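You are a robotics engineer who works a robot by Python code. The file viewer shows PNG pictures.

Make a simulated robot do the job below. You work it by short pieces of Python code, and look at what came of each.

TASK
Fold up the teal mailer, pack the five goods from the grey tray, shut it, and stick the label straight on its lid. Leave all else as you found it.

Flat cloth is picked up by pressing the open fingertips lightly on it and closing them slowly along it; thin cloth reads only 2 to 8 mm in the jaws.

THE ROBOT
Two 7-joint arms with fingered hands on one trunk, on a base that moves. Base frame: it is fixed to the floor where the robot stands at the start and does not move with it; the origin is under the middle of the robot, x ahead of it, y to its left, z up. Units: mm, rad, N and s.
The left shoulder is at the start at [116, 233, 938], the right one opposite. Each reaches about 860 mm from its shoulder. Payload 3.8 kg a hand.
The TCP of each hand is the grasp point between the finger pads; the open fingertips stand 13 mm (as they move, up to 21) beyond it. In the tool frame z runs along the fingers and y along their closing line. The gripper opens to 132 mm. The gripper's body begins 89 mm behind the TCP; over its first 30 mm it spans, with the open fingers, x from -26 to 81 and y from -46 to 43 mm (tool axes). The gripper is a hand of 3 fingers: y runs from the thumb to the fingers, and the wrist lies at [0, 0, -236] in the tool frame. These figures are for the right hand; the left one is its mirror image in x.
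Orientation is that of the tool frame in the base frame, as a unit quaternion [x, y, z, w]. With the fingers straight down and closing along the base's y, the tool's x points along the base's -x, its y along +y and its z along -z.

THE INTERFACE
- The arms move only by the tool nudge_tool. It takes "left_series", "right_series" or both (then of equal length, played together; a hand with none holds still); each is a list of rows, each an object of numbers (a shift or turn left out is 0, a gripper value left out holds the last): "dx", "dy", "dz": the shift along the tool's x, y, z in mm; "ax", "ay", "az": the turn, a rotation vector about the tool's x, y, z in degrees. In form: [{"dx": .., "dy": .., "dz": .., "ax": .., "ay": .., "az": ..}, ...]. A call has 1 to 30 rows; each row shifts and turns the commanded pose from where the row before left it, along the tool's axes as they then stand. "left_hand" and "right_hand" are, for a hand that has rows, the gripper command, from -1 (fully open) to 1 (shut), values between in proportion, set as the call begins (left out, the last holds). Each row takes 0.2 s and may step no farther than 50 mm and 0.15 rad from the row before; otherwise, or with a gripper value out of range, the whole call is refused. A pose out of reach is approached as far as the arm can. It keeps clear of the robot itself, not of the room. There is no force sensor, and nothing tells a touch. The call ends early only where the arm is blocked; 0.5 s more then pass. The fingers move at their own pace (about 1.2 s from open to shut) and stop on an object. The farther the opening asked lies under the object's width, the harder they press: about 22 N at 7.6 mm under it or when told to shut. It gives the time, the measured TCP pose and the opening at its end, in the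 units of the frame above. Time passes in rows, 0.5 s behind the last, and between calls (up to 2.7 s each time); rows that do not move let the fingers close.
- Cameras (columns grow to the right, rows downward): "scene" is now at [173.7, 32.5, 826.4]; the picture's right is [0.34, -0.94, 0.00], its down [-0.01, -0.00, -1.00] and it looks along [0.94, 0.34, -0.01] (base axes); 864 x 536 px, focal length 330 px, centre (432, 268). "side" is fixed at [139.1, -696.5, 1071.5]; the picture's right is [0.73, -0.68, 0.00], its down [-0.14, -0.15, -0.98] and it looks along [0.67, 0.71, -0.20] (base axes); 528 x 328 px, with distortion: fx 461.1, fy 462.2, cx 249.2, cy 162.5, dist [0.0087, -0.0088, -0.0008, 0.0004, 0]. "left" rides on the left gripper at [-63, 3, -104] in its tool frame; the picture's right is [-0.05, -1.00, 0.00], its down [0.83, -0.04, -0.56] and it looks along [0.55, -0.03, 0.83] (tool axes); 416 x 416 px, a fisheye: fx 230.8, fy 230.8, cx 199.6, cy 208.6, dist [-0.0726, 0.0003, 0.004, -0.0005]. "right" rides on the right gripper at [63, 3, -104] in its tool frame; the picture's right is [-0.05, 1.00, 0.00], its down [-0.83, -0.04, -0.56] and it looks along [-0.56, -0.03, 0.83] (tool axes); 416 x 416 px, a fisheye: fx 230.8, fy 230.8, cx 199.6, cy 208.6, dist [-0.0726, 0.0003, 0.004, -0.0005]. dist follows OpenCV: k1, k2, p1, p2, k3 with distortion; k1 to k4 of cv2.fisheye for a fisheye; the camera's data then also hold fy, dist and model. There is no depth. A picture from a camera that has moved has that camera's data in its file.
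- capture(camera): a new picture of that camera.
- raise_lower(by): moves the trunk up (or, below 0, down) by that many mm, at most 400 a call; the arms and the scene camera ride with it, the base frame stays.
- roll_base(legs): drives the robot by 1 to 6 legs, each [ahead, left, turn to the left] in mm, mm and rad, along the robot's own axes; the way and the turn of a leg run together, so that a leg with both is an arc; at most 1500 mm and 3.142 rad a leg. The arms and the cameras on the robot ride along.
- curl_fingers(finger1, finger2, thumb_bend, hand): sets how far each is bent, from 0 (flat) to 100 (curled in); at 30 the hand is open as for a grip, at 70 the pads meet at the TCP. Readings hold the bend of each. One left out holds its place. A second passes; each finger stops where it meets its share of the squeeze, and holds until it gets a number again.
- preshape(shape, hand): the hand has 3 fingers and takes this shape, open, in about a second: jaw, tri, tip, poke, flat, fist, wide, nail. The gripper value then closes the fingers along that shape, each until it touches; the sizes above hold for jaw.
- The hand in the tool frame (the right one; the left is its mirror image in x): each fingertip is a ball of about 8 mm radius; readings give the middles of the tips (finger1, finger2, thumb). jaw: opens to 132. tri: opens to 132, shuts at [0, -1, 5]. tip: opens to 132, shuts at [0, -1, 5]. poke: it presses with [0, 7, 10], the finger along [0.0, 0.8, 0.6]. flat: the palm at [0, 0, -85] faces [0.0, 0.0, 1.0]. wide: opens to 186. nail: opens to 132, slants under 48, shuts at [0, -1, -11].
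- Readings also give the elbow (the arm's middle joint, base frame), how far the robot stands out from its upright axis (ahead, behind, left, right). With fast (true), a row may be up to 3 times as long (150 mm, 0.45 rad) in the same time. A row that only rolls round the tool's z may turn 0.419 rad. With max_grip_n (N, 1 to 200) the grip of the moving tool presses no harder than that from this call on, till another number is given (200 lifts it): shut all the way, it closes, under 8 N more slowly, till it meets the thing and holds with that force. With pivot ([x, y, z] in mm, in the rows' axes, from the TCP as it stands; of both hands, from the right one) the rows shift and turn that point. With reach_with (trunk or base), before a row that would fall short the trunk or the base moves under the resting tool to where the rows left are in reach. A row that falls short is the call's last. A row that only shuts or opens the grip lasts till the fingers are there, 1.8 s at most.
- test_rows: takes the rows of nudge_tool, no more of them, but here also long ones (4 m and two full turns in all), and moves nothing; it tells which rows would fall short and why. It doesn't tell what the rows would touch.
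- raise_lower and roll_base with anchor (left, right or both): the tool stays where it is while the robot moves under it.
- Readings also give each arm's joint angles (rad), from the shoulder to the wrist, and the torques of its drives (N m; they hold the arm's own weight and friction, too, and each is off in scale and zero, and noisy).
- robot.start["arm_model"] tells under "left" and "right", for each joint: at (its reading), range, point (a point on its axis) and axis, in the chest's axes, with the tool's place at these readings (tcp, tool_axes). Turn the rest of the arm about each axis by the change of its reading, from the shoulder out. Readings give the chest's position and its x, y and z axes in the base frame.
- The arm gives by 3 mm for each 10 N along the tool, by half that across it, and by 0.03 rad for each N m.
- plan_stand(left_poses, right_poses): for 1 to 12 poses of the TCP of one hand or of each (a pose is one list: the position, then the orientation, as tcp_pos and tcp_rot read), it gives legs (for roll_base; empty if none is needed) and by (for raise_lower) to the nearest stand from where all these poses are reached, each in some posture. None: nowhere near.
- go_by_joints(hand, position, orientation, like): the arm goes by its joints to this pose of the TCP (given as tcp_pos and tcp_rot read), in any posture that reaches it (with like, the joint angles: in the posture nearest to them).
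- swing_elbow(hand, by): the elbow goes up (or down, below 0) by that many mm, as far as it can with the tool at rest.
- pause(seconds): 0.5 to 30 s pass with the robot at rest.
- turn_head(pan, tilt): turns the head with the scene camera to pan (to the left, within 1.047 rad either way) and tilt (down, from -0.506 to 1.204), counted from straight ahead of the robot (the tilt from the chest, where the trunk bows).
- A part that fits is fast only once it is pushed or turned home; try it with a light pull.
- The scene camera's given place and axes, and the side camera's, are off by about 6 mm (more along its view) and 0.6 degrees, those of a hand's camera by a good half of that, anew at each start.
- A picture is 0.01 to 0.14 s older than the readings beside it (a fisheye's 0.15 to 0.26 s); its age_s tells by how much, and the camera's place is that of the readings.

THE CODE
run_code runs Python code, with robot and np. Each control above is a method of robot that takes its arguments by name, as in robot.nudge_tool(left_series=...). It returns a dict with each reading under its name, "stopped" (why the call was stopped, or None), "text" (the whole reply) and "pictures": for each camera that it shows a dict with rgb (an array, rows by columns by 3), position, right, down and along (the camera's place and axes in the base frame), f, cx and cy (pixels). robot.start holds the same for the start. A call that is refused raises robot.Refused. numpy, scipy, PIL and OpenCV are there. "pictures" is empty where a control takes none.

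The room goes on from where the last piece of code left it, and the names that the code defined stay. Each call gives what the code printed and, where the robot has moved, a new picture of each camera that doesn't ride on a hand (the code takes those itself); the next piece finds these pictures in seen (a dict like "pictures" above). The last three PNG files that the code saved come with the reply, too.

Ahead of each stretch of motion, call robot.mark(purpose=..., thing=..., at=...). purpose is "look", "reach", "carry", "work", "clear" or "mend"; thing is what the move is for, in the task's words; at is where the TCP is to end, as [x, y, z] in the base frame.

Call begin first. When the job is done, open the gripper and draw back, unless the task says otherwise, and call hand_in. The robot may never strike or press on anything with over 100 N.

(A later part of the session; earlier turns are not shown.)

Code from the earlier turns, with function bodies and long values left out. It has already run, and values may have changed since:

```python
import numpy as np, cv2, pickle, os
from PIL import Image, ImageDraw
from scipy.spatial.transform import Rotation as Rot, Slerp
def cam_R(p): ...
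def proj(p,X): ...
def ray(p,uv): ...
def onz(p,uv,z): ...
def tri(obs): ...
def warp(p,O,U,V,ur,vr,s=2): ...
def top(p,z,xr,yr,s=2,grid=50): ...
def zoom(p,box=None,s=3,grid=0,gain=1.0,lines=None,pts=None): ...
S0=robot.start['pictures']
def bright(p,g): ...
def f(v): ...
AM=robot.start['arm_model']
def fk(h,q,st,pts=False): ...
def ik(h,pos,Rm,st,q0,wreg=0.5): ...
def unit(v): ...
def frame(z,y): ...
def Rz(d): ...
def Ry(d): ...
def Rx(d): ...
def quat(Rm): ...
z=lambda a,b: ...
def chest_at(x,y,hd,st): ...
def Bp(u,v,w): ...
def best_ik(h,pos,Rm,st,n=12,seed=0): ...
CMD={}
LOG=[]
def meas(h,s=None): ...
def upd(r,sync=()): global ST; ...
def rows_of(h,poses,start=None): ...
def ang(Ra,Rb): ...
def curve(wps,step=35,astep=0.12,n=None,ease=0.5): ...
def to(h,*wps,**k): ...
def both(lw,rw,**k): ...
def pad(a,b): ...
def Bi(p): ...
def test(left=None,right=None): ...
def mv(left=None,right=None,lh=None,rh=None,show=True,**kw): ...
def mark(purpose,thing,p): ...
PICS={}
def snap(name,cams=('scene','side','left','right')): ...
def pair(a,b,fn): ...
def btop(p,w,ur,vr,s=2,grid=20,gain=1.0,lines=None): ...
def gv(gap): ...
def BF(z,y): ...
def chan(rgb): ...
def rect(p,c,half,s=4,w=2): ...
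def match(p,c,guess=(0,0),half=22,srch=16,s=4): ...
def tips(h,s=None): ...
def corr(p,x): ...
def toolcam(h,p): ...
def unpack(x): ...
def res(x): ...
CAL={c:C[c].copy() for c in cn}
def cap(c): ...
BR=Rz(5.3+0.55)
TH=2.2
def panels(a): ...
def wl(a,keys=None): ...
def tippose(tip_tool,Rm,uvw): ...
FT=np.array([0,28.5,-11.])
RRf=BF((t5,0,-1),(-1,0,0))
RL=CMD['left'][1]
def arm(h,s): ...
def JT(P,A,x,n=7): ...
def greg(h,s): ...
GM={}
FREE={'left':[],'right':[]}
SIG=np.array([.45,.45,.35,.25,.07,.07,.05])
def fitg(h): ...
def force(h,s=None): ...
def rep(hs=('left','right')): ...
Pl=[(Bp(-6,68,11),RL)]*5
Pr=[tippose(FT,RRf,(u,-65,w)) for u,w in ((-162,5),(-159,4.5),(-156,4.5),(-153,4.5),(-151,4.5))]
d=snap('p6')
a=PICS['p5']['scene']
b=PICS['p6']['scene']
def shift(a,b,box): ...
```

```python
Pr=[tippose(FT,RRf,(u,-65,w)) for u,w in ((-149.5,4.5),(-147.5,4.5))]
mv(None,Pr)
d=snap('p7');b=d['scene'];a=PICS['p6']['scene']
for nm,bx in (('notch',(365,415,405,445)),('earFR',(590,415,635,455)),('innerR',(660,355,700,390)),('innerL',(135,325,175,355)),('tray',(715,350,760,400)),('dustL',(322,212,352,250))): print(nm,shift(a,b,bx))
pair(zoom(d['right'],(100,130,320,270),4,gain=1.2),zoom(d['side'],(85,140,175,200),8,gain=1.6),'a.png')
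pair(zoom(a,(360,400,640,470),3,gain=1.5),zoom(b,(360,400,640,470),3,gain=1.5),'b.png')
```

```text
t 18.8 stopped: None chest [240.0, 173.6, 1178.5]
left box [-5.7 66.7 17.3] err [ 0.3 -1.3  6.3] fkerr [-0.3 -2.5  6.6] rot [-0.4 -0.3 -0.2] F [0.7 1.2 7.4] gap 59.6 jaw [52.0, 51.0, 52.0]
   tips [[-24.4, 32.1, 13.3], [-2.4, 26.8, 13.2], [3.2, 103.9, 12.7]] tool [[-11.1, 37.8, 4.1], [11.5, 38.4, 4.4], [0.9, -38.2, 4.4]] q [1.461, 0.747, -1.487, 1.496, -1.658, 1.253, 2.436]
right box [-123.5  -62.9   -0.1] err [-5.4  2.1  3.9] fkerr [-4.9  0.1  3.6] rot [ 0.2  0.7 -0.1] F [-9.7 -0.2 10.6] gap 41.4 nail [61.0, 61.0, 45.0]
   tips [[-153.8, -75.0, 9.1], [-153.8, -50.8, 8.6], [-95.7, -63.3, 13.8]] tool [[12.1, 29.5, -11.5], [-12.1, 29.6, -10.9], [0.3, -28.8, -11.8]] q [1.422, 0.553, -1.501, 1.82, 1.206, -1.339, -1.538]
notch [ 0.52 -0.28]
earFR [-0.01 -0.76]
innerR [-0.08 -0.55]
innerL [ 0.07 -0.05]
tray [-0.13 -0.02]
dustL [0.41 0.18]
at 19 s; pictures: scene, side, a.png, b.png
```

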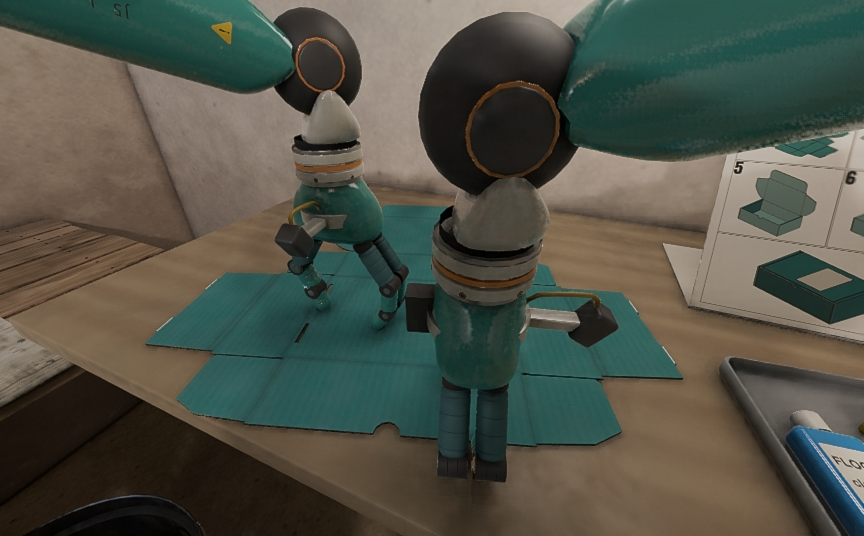

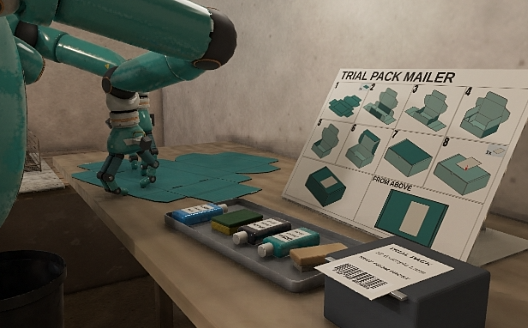

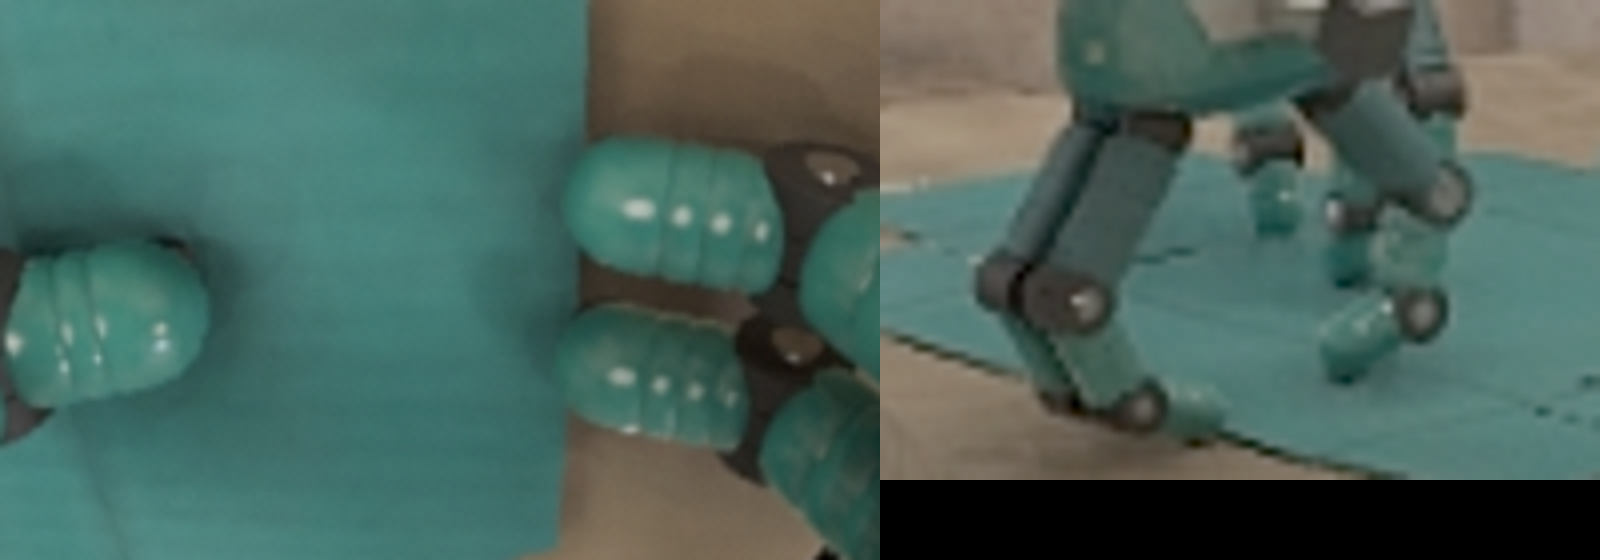

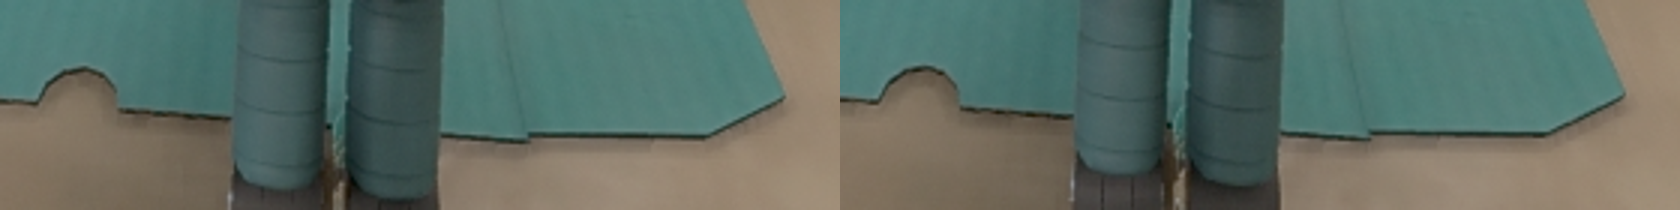

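```python
def arcF(th,rad,off=7.5):
    t=np.radians(th);return (-76.5-rad*np.cos(t),1+rad*np.sin(t)+off)
Pr=[]
for th,rad in ((-1.5,73),(1,74),(4,74),(8,74),(13,74),(18,74)):
    u,w=arcF(th,rad);Pr.append(tippose(FT,RRf,(u,-65,w)))
mark('work','teal mailer front wall',Pr[-1][0])
mv(None,Pr)
d=snap('p8')
pair(zoom(d['right'],(100,130,320,270),4,gain=1.2),zoom(d['side'],(85,140,175,200),8,gain=1.6),'a.png')
```

```text
t 20.5 stopped: None chest [240.2, 174.8, 1179.1]
left box [-5.3 65.6 17.2] err [ 0.7 -2.4  6.2] fkerr [-0.7 -1.5  6.7] rot [-0.6 -0.1 -0.2] F [ 0.1 -0.4  7.3] gap 59.8 jaw [51.0, 52.0, 52.0]
   tips [[-25.9, 29.8, 13.1], [-1.4, 25.8, 12.5], [3.1, 104.2, 13.5]] tool [[-12.7, 39.3, 4.4], [12.1, 38.1, 5.1], [0.2, -39.5, 3.3]] q [1.461, 0.747, -1.487, 1.497, -1.658, 1.253, 2.438]
right box [-117.8  -64.3   22.1] err [-0.3  0.7 -0.8] fkerr [-1.8  0.9  0.8] rot [-0.1 -0.  -0.3] F [-0.8  0.5 -1.4] gap 39.0 nail [62.0, 62.0, 45.0]
   tips [[-147.0, -76.5, 30.3], [-147.1, -52.7, 30.2], [-90.2, -64.7, 36.4]] tool [[12.3, 28.3, -10.7], [-11.5, 28.5, -10.7], [0.3, -28.8, -11.8]] q [1.457, 0.574, -1.473, 1.852, 1.237, -1.37, -1.531]
at 20 s; pictures: scene, side, a.png
```

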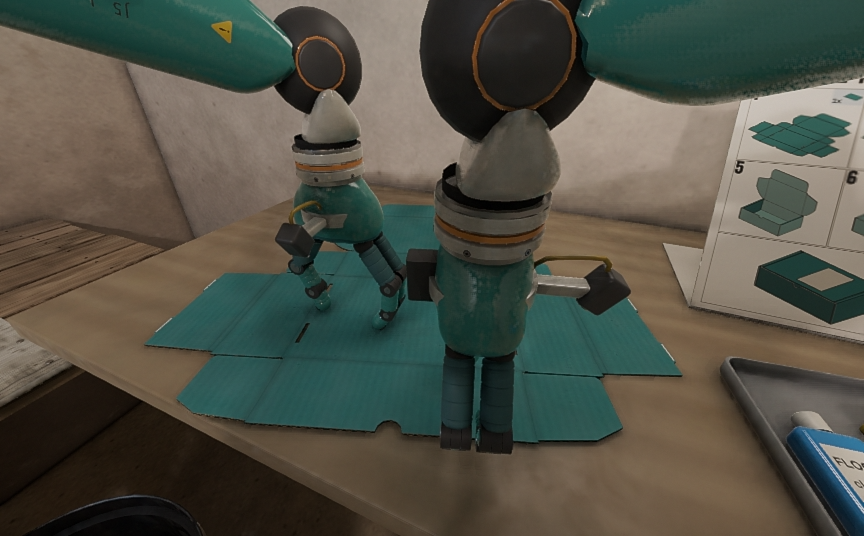

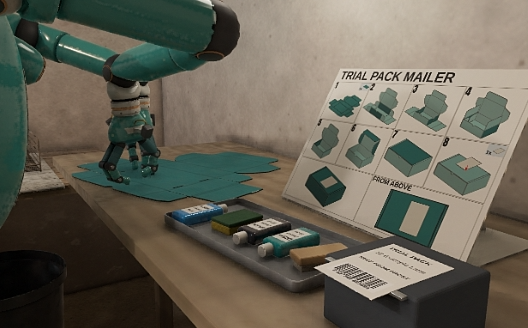

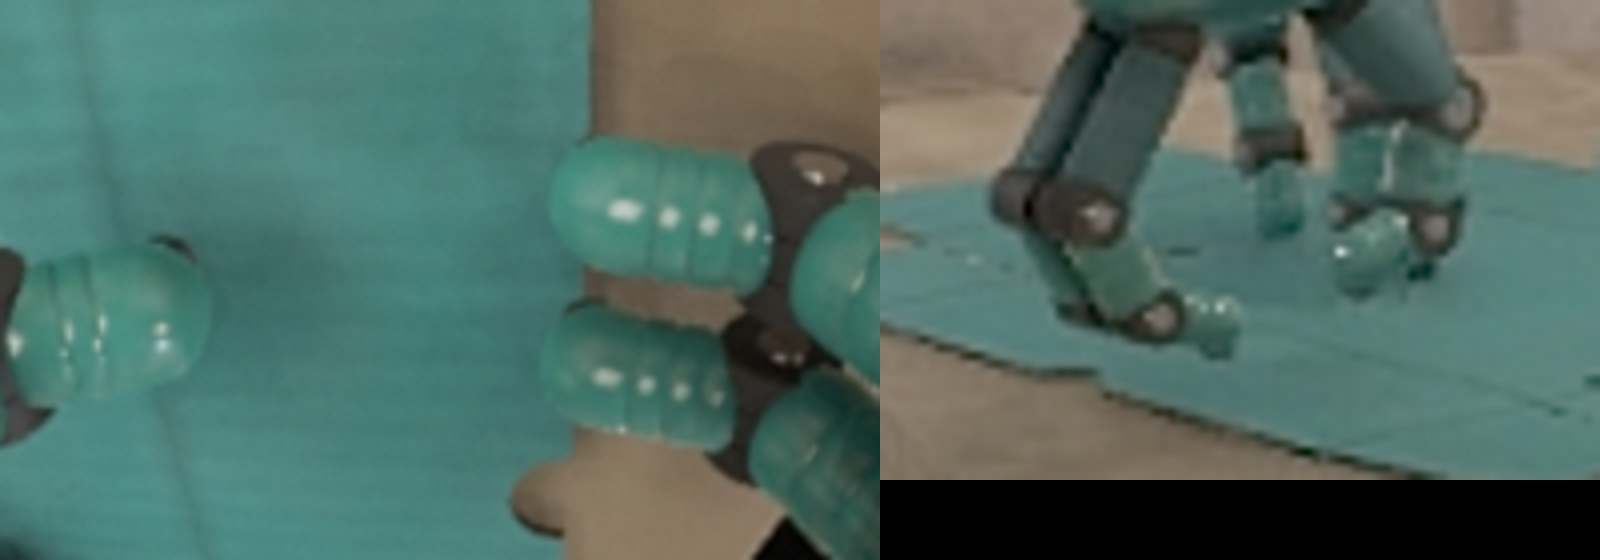

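```python
RRh=BF((0,0,-1),(-1,0,0))
Pl=[(Bp(-6,68,9.5),RL)]+curve([(Bp(-6,68,9.5),RL),(Bp(-71,108,9.5),RL)],step=12)
Pr=to('right',(Bp(-95,-50,50),RRh),(Bp(-50,-14,45),RRh),n=len(Pl))
t=test(Pl,Pr)
mark('carry','teal mailer',Pl[-1][0])
mv(Pl,Pr,rh=gv(70))
d=snap('p9')
btop(d['scene'],TH,(-240,330),(-280,340),2.3,gain=1.4).save('a.png')
```

```text
every row is in reach
left fingertips at the last pose, as now bent (base frame): [[647.0, 336.0, 806.0], [671.0, 335.0, 806.0], [667.0, 413.0, 807.0]]
right fingertips at the last pose, as now bent (base frame): [[670.0, 240.0, 856.0], [667.0, 264.0, 856.0], [725.0, 258.0, 857.0]]
t 22.8 stopped: None chest [241.8, 173.1, 1178.0]
left box [-67.2 104.   16.6] err [ 3.8 -4.   7.1] fkerr [ 3.9 -4.3  7.8] rot [-0.8 -0.5  0.2] F [ 4.7 -4.2 10.9] gap 59.7 jaw [52.0, 52.0, 52.0]
   tips [[-86.1, 69.0, 11.5], [-63.0, 64.2, 12.1], [-59.0, 142.6, 12.8]] tool [[-11.5, 38.1, 5.4], [12.1, 38.1, 5.1], [0.2, -39.5, 3.3]] q [1.428, 0.941, -1.524, 1.822, -1.731, 1.21, 2.587]
right box [-49.3 -14.8  44.4] err [ 0.7 -0.8 -0.6] fkerr [ 0.9 -2.3 -1. ] rot [ 0.   0.  -0.2] F [-0.4 -0.   0.7] gap 69.9 nail [49.0, 49.0, 46.0]
   tips [[-91.8, -26.8, 40.3], [-92.2, -3.3, 40.1], [-4.7, -14.7, 40.9]] tool [[12.1, 42.4, 4.1], [-11.4, 42.9, 4.3], [-0.3, -44.6, 3.5]] q [1.545, 0.393, -1.408, 1.4, 1.442, -1.395, -1.82]
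at 23 s; pictures: scene, side, a.png
```

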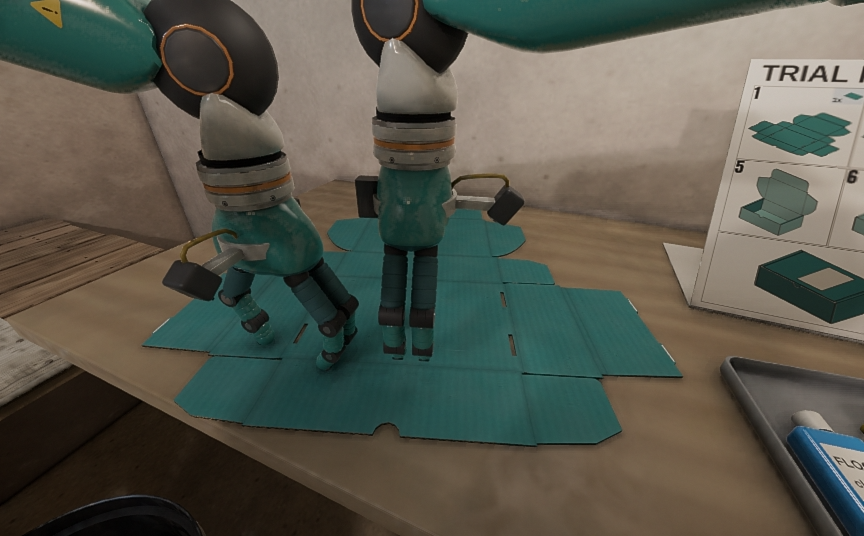

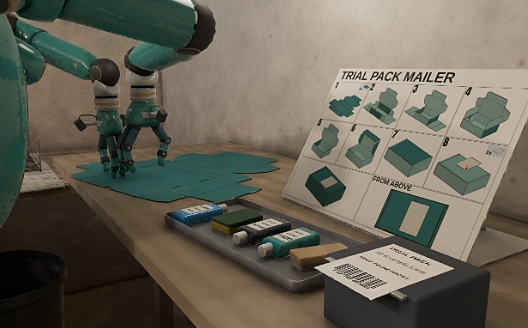

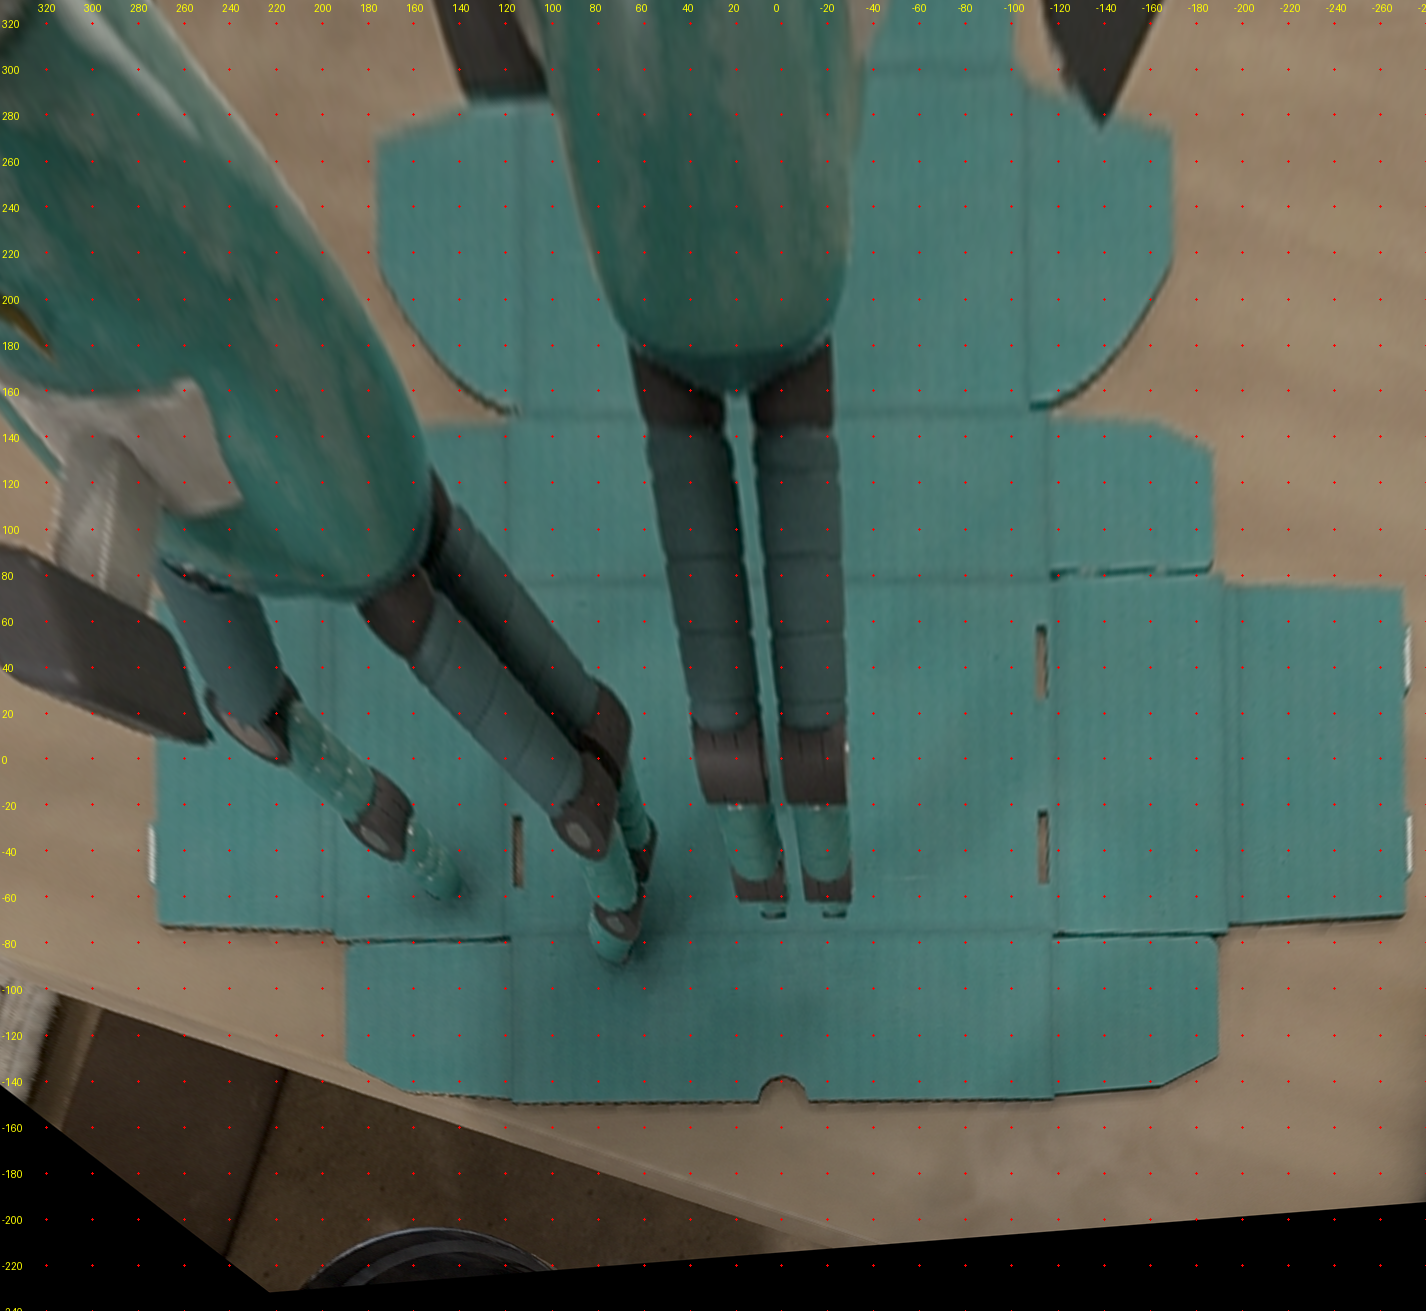

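```python
p,Rm=meas('left',robot.start);c0=corr(S0['scene'],CAL['scene'])
def toolview(c,p,Rm,x,s=5,yr=(-110,110),zr=(-110,25),g=1.6):
    im=Image.fromarray(warp(bright(c,g),p+Rm[:,0]*x,Rm[:,1],Rm[:,2],yr,zr,s));dr=ImageDraw.Draw(im)
    for y in range(yr[0]//10*10+10,yr[1],10):
        if y%20==0: dr.text(((y-yr[0])*s-6,0),str(y),fill=(255,255,0))
        for z_ in range(zr[0]//10*10+10,zr[1],10):
            u,v=(y-yr[0])*s,(z_-zr[0])*s;dr.point([u,v,u+1,v,u-1,v,u,v+1,u,v-1],fill=(255,0,0))
    for z_ in range(zr[0]//10*10+10,zr[1],10): dr.text((0,(z_-zr[0])*s-5),str(z_),fill=(255,255,0))
    return im
pair(toolview(c0,p,Rm,9,6,(-110,0)),toolview(c0,p,Rm,21,6,(0,110)),'a.png')
p,Rm=meas('left',PICS['p4']['st']);c0=PICS['p4']['scene']
pair(toolview(c0,p,Rm,-9,6,(-110,0)),toolview(c0,p,Rm,-21,6,(0,110)),'b.png')
p,Rm=meas('right',PICS['p4']['st']);c0=PICS['p4']['side']
pair(toolview(c0,p,Rm,9,6,(-110,0)),toolview(c0,p,Rm,21,6,(0,110)),'c.png')
```

```text
at 23 s; pictures: a.png, b.png, c.png
```

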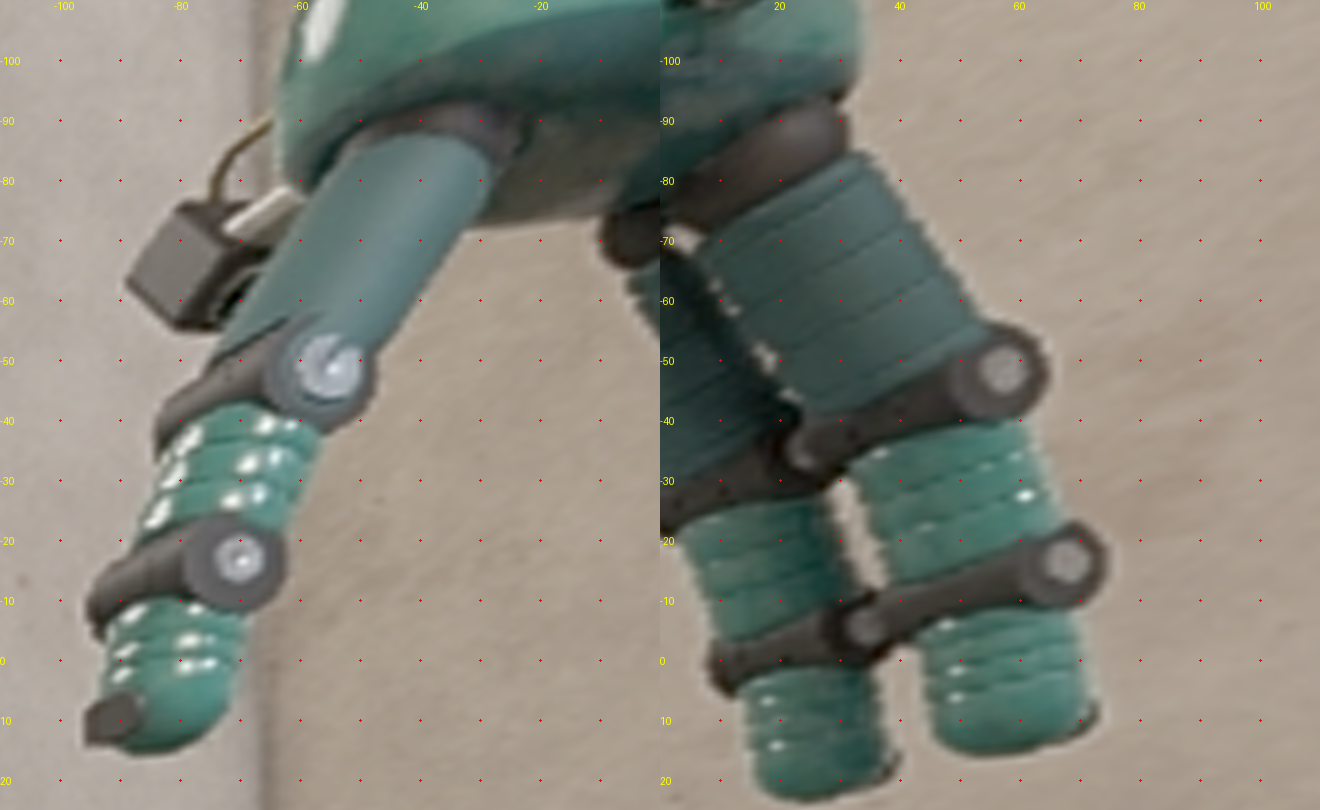

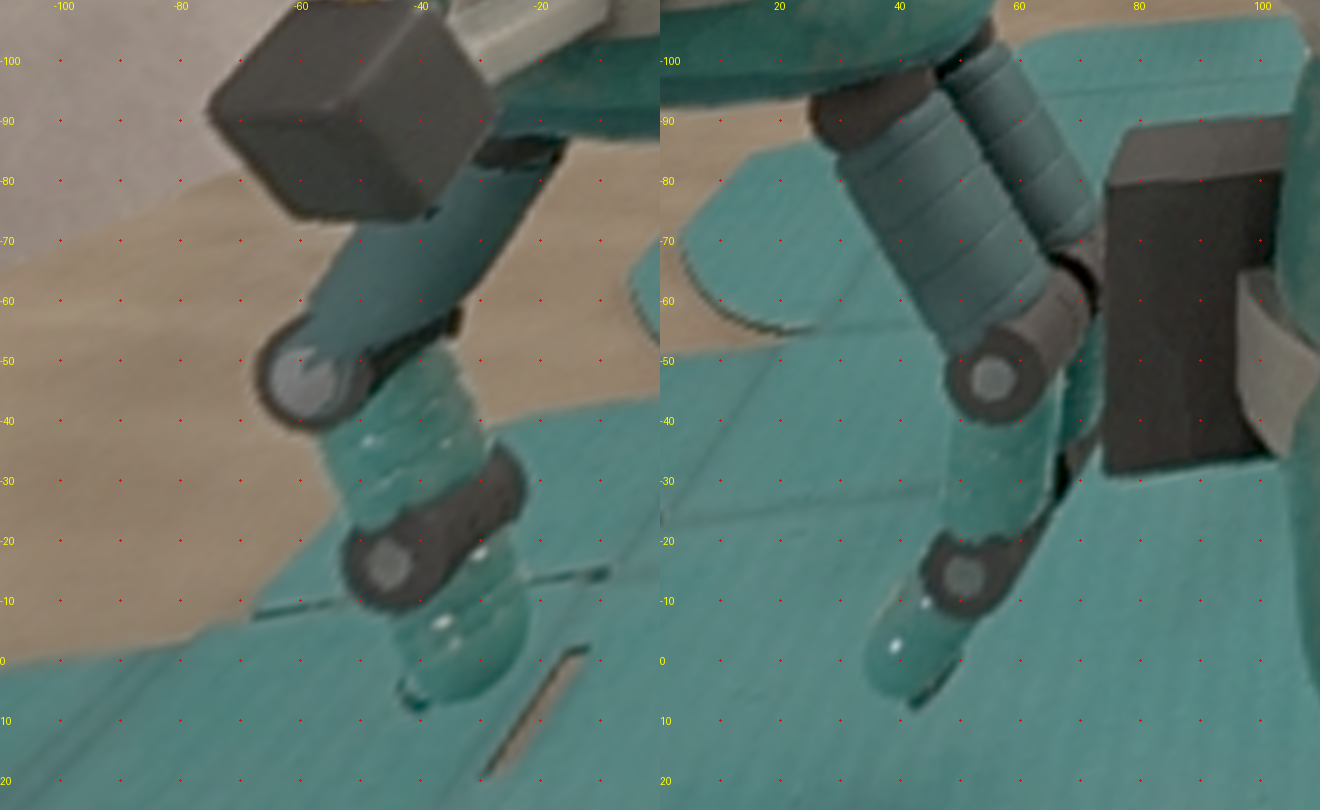

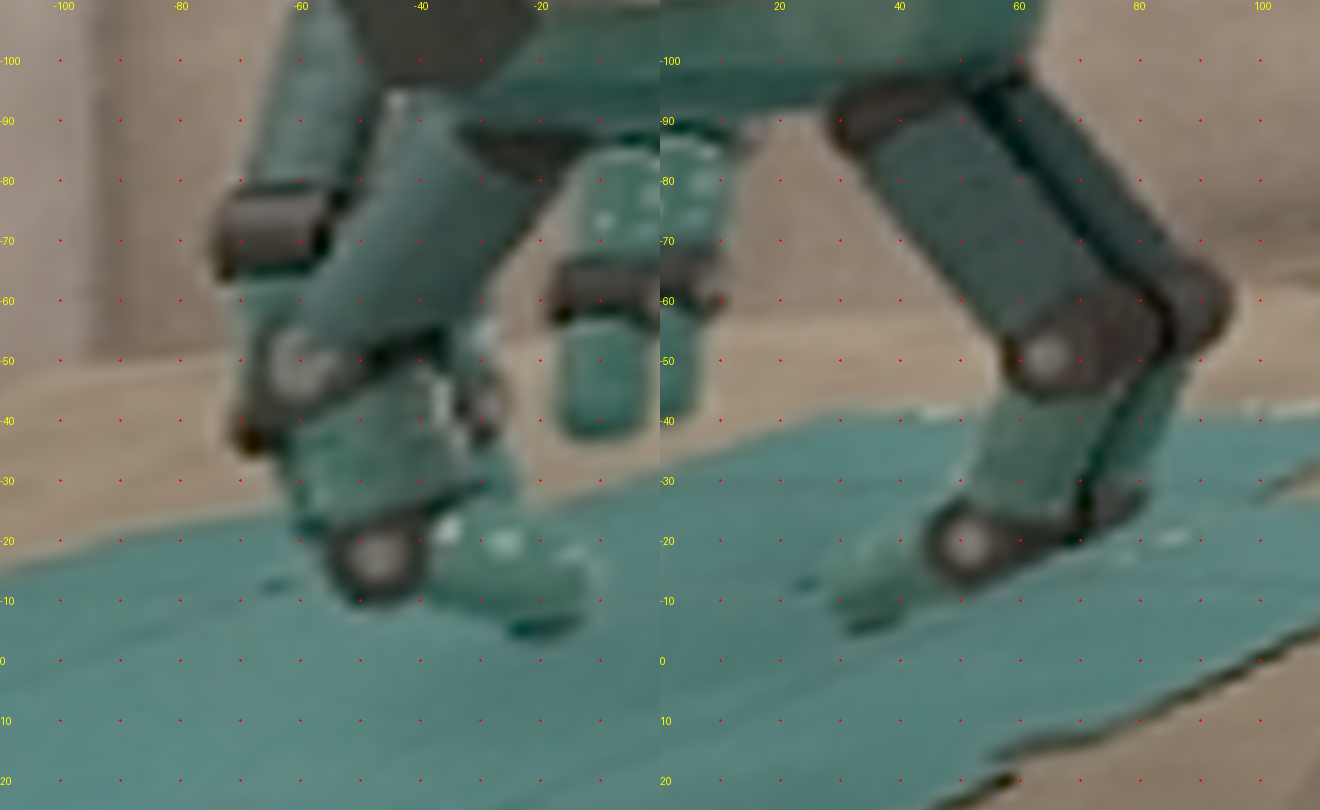

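```python
RRh=BF((0,0,-1),(0,1,0))
t23=np.tan(np.radians(23))
RLf=BF((t23,0,-1),(-1,0,0))
Rmid=Slerp([0,1],Rot.from_matrix([RL,RLf]))
lw=[(Bp(-72,108,35),Rmid(0.08).as_matrix()),(Bp(-200,135,50),RLf)]
rw=[(Bp(5,-36,35),RRh),(Bp(8,-36,11.5),RRh)]
Pl,Pr=both(lw,rw,step=25,astep=0.13,ease=0.5);print(len(Pl))
t=test(Pl,Pr)
if t['text'].startswith('every row'):
    mark('mend','teal mailer',Pr[-1][0])
    mv(Pl,Pr,rh=-1)
    r=upd(robot.preshape(shape='nail',hand='left'));rep()
```

```text
17
left hand would fall short: row 15, 16, 17 (row 15: joint 4 at its end (1 is at the shoulder); short by 4.0 mm and 0.017 rad; the last pose is in reach with the trunk moved by -350.0 mm; with reach_with the robot looks for a place from which the rows are in reach)
left fingertips at the last pose, as now bent (base frame): [[498.0, 397.0, 832.0], [500.0, 373.0, 832.0], [569.0, 392.0, 863.0]]
right fingertips at the last pose, as now bent (base frame): [[740.0, 281.0, 807.0], [764.0, 283.0, 807.0], [761.0, 196.0, 808.0]]
at 23 s; pictures: scene, side
```

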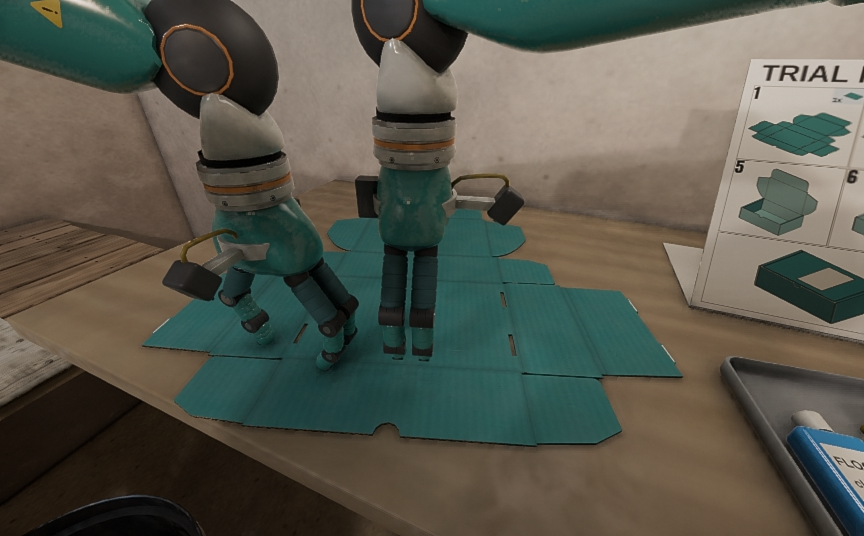

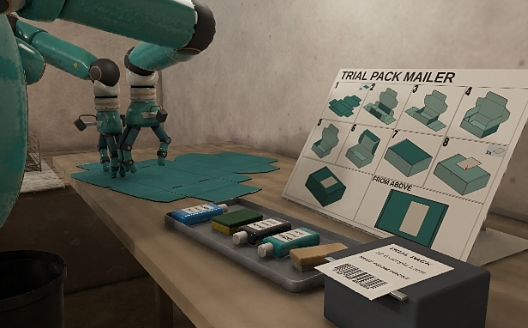

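```python
def chk(h,poses,q=None):
    q=np.array(ST[h+'_joint angles']) if q is None else q;rg=np.array(AM[h]['range']);mm=9;E=0
    for p,Rm in poses:
        q,e=ik(h,p,Rm,ST,q,0.5);m=np.minimum(q-rg[:,0],rg[:,1]-q);E=max(E,e)
        if m.min()<mm: mm=m.min();j=int(m.argmin())+1
    P=fk(h,q,ST,True)[2];print(h,'q',q,'maxerr',round(E,1),'margin',round(mm,2),'j',j,'elbow',P[3].round(),'wrist',P[5].round());return q
hook=tippose(FT,RLf,(-229,130,-9));print(Bi(hook[0]))
Rh=BF((np.tan(np.radians(15)),0,-1),(-1,0,0))
lw=[(Bp(-72,108,33),Rmid(0.08).as_matrix()),(Bp(-190,132,38),Rh)]
P=to('left',*lw,hook);chk('left',P);test(left=P)
```

```text
[-198.47  130.     -7.99]
left q [ 1.37  1.01 -1.93  2.49 -2.69  1.34  2.07] maxerr 0.0 margin 0.0 j 4 elbow [ 494.  636. 1145.] wrist [ 443.  374. 1010.]
every row is in reach
left fingertips at the last pose, as now bent (base frame): [[500.0, 391.0, 774.0], [502.0, 368.0, 774.0], [571.0, 387.0, 805.0]]
at 23 s; pictures: scene, side
```

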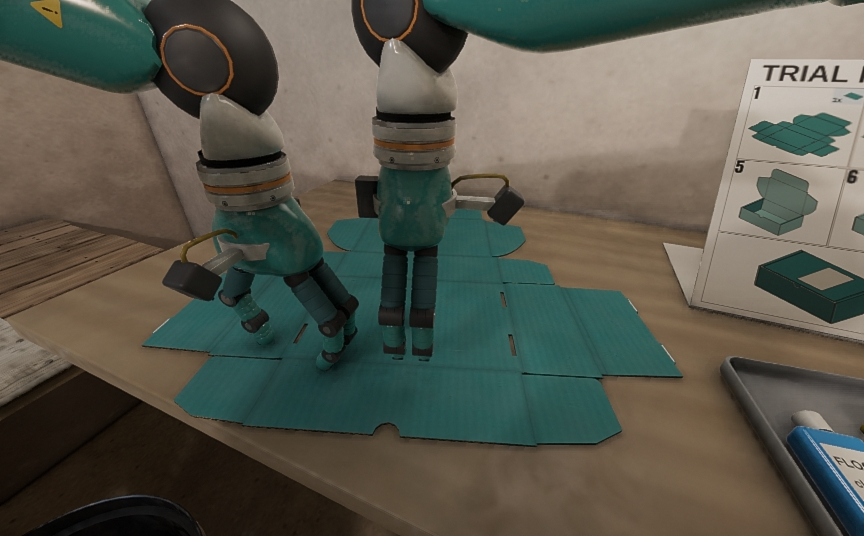

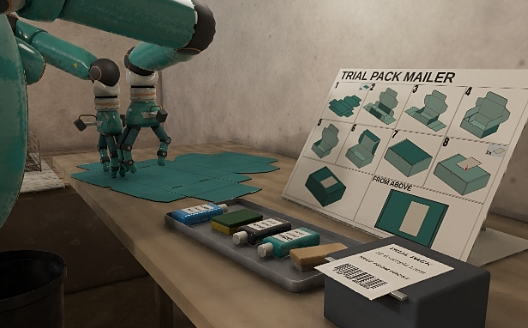

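```python
Rh=BF((np.tan(np.radians(12)),0,-1),(-1,0,0))
lw=[(Bp(-72,108,33),Rmid(0.08).as_matrix()),(Bp(-180,140,38),Rh)]
rw=[(Bp(5,-36,35),RRh),(Bp(8,-36,11.5),RRh)]
Pl,Pr=both(lw,rw,step=25,astep=0.13,ease=0.5);print(len(Pl))
t=test(Pl,Pr)
if t['text'].startswith('every row'):
    mark('mend','teal mailer',Pr[-1][0])
    mv(Pl,Pr,rh=-1)
    r=upd(robot.preshape(shape='nail',hand='left'));rep()
```

```text
17
every row is in reach
left fingertips at the last pose, as now bent (base frame): [[514.0, 403.0, 827.0], [517.0, 379.0, 827.0], [590.0, 399.0, 844.0]]
right fingertips at the last pose, as now bent (base frame): [[740.0, 281.0, 807.0], [764.0, 283.0, 807.0], [761.0, 196.0, 808.0]]
t 26.7 stopped: None chest [242.1, 174.1, 1177.2]
left box [-180.   140.9   39.5] err [-0.   0.9  1.5] fkerr [ 1.2 -0.4  1. ] rot [-0.2 -0.4 -0. ] F [ 3.3 -0.1  2.7] gap 60.0 jaw [52.0, 52.0, 52.0]
   tips [[-215.0, 152.7, 26.9], [-216.1, 128.7, 26.4], [-140.5, 141.3, 44.4]] tool [[-11.8, 36.8, 4.7], [12.1, 38.1, 5.1], [-0.4, -39.7, 3.7]] q [1.491, 1.173, -1.747, 2.443, -2.194, 1.192, 1.754]
right box [  6.9 -33.9  13.2] err [-1.1  2.1  1.7] fkerr [1.  1.9 2.6] rot [ 0.2 -0.  -0. ] F [-1.  -0.5  6.2] gap 130.6 nail [30.0, 30.0, 31.0]
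   tips [[-4.9, 40.3, 8.5], [19.1, 39.7, 8.8], [7.2, -109.1, 8.7]] tool [[11.8, 74.1, 5.0], [-12.2, 73.5, 4.7], [-0.3, -75.3, 4.2]] q [1.482, 0.33, -1.356, 1.112, 1.403, -1.377, -0.497]
t 27.6 stopped: None chest [242.4, 174.3, 1177.0]
left box [-179.8  140.9   39.3] err [0.2 0.9 1.3] fkerr [ 0.7 -0.2  0.6] rot [-0.2 -0.3  0.1] F [ 3.4 -0.6  0.1] gap 131.6 nail [31.0, 31.0, 31.0]
   tips [[-248.3, 153.8, 18.2], [-249.8, 129.1, 18.5], [-106.3, 141.3, 50.9]] tool [[-13.1, 71.4, 6.0], [11.6, 72.8, 5.5], [-0.3, -74.3, 4.3]] q [1.492, 1.173, -1.747, 2.443, -2.19, 1.192, 1.754]
right box [  6.9 -33.9  13.5] err [-1.1  2.1  2. ] fkerr [1.4 2.  2.9] rot [ 0.1 -0.  -0.1] F [-1.2 -0.5  6.9] gap 131.8 nail [30.0, 30.0, 29.0]
   tips [[-4.7, 40.3, 8.6], [19.3, 39.6, 8.9], [6.8, -109.3, 9.0]] tool [[11.8, 74.1, 5.0], [-12.2, 73.5, 4.7], [0.0, -75.4, 4.3]] q [1.484, 0.33, -1.356, 1.112, 1.403, -1.379, -0.496]
at 28 s; pictures: scene, side
```

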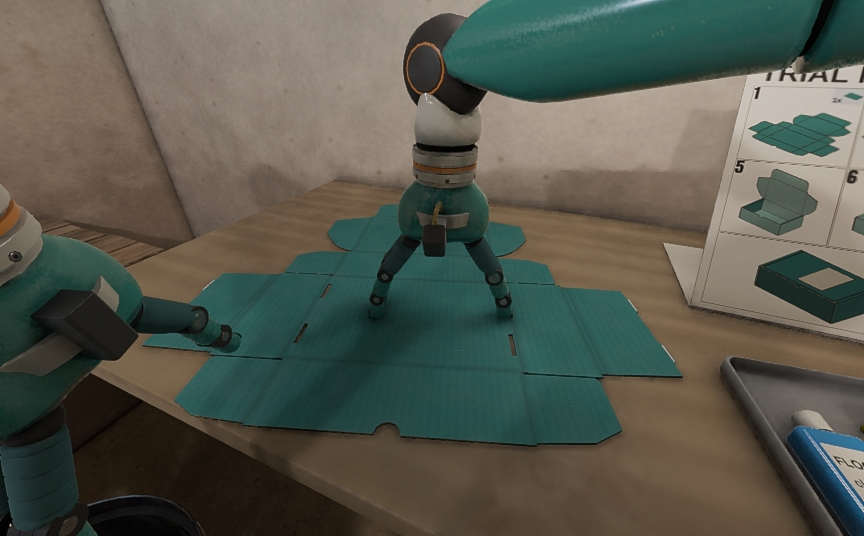

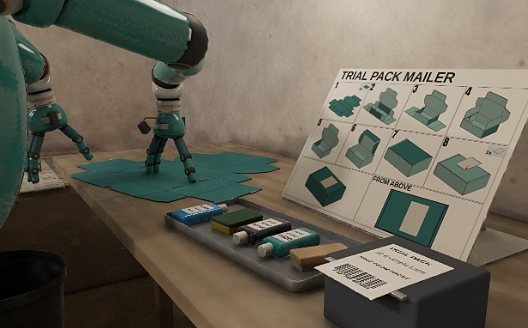

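```python
FL=np.array([0,31,-10.5])
RLf=BF((np.tan(np.radians(21)),0,-1),(-1,0,0))
Pr=to('right',(Bp(8-60,-36+52,11),RRh),step=12)
Pl=to('left',tippose(FL,RLf,(-226,140,-6)),n=len(Pr))
t=test(Pl,Pr)
if t['text'].startswith('every row'):
    mark('carry','teal mailer',Pr[-1][0])
    mv(Pl,Pr,lh=gv(45))
    d=snap('p10')
    btop(d['scene'],TH,(-240,330),(-280,340),2.3,gain=1.4).save('a.png')
    pair(zoom(d['left'],None,2,gain=1.2),zoom(d['right'],None,2,gain=1.2),'b.png')
```

```text
every row is in reach
left fingertips at the last pose, as now bent (base frame): [[472.0, 399.0, 766.0], [474.0, 375.0, 765.0], [609.0, 401.0, 819.0]]
right fingertips at the last pose, as now bent (base frame): [[672.0, 357.0, 805.0], [696.0, 360.0, 805.0], [699.0, 210.0, 806.0]]
t 29.9 stopped: None chest [242.7, 174.7, 1177.4]
left box [-194.9  138.7   -3.5] err [-1.6 -1.3  1.2] fkerr [-0.5 -0.6  0.6] rot [-0.4 -0.   0.1] F [4.6 0.  4.1] gap 46.0 nail [62.0, 62.0, 44.0]
   tips [[-225.3, 151.1, -3.3], [-226.2, 126.7, -3.7], [-169.6, 138.7, 17.2]] tool [[-12.4, 28.2, -11.2], [12.0, 29.3, -10.9], [0.2, -31.1, -10.2]] q [1.318, 1.089, -1.827, 2.484, -2.62, 1.306, 1.955]
right box [-50.5  16.6  13.1] err [1.5 0.6 2.1] fkerr [2.9 0.2 2.8] rot [ 0.1 -0.3 -0.2] F [ 3.3 -1.8  8.6] gap 130.4 nail [30.0, 30.0, 30.0]
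   tips [[-62.0, 90.7, 8.2], [-38.0, 90.0, 8.6], [-50.8, -58.8, 8.7]] tool [[11.8, 74.1, 5.0], [-12.2, 73.5, 4.7], [0.0, -75.4, 4.3]] q [1.484, 0.269, -1.37, 1.271, 1.349, -1.403, -0.269]
at 30 s; pictures: scene, side, a.png, b.png
```

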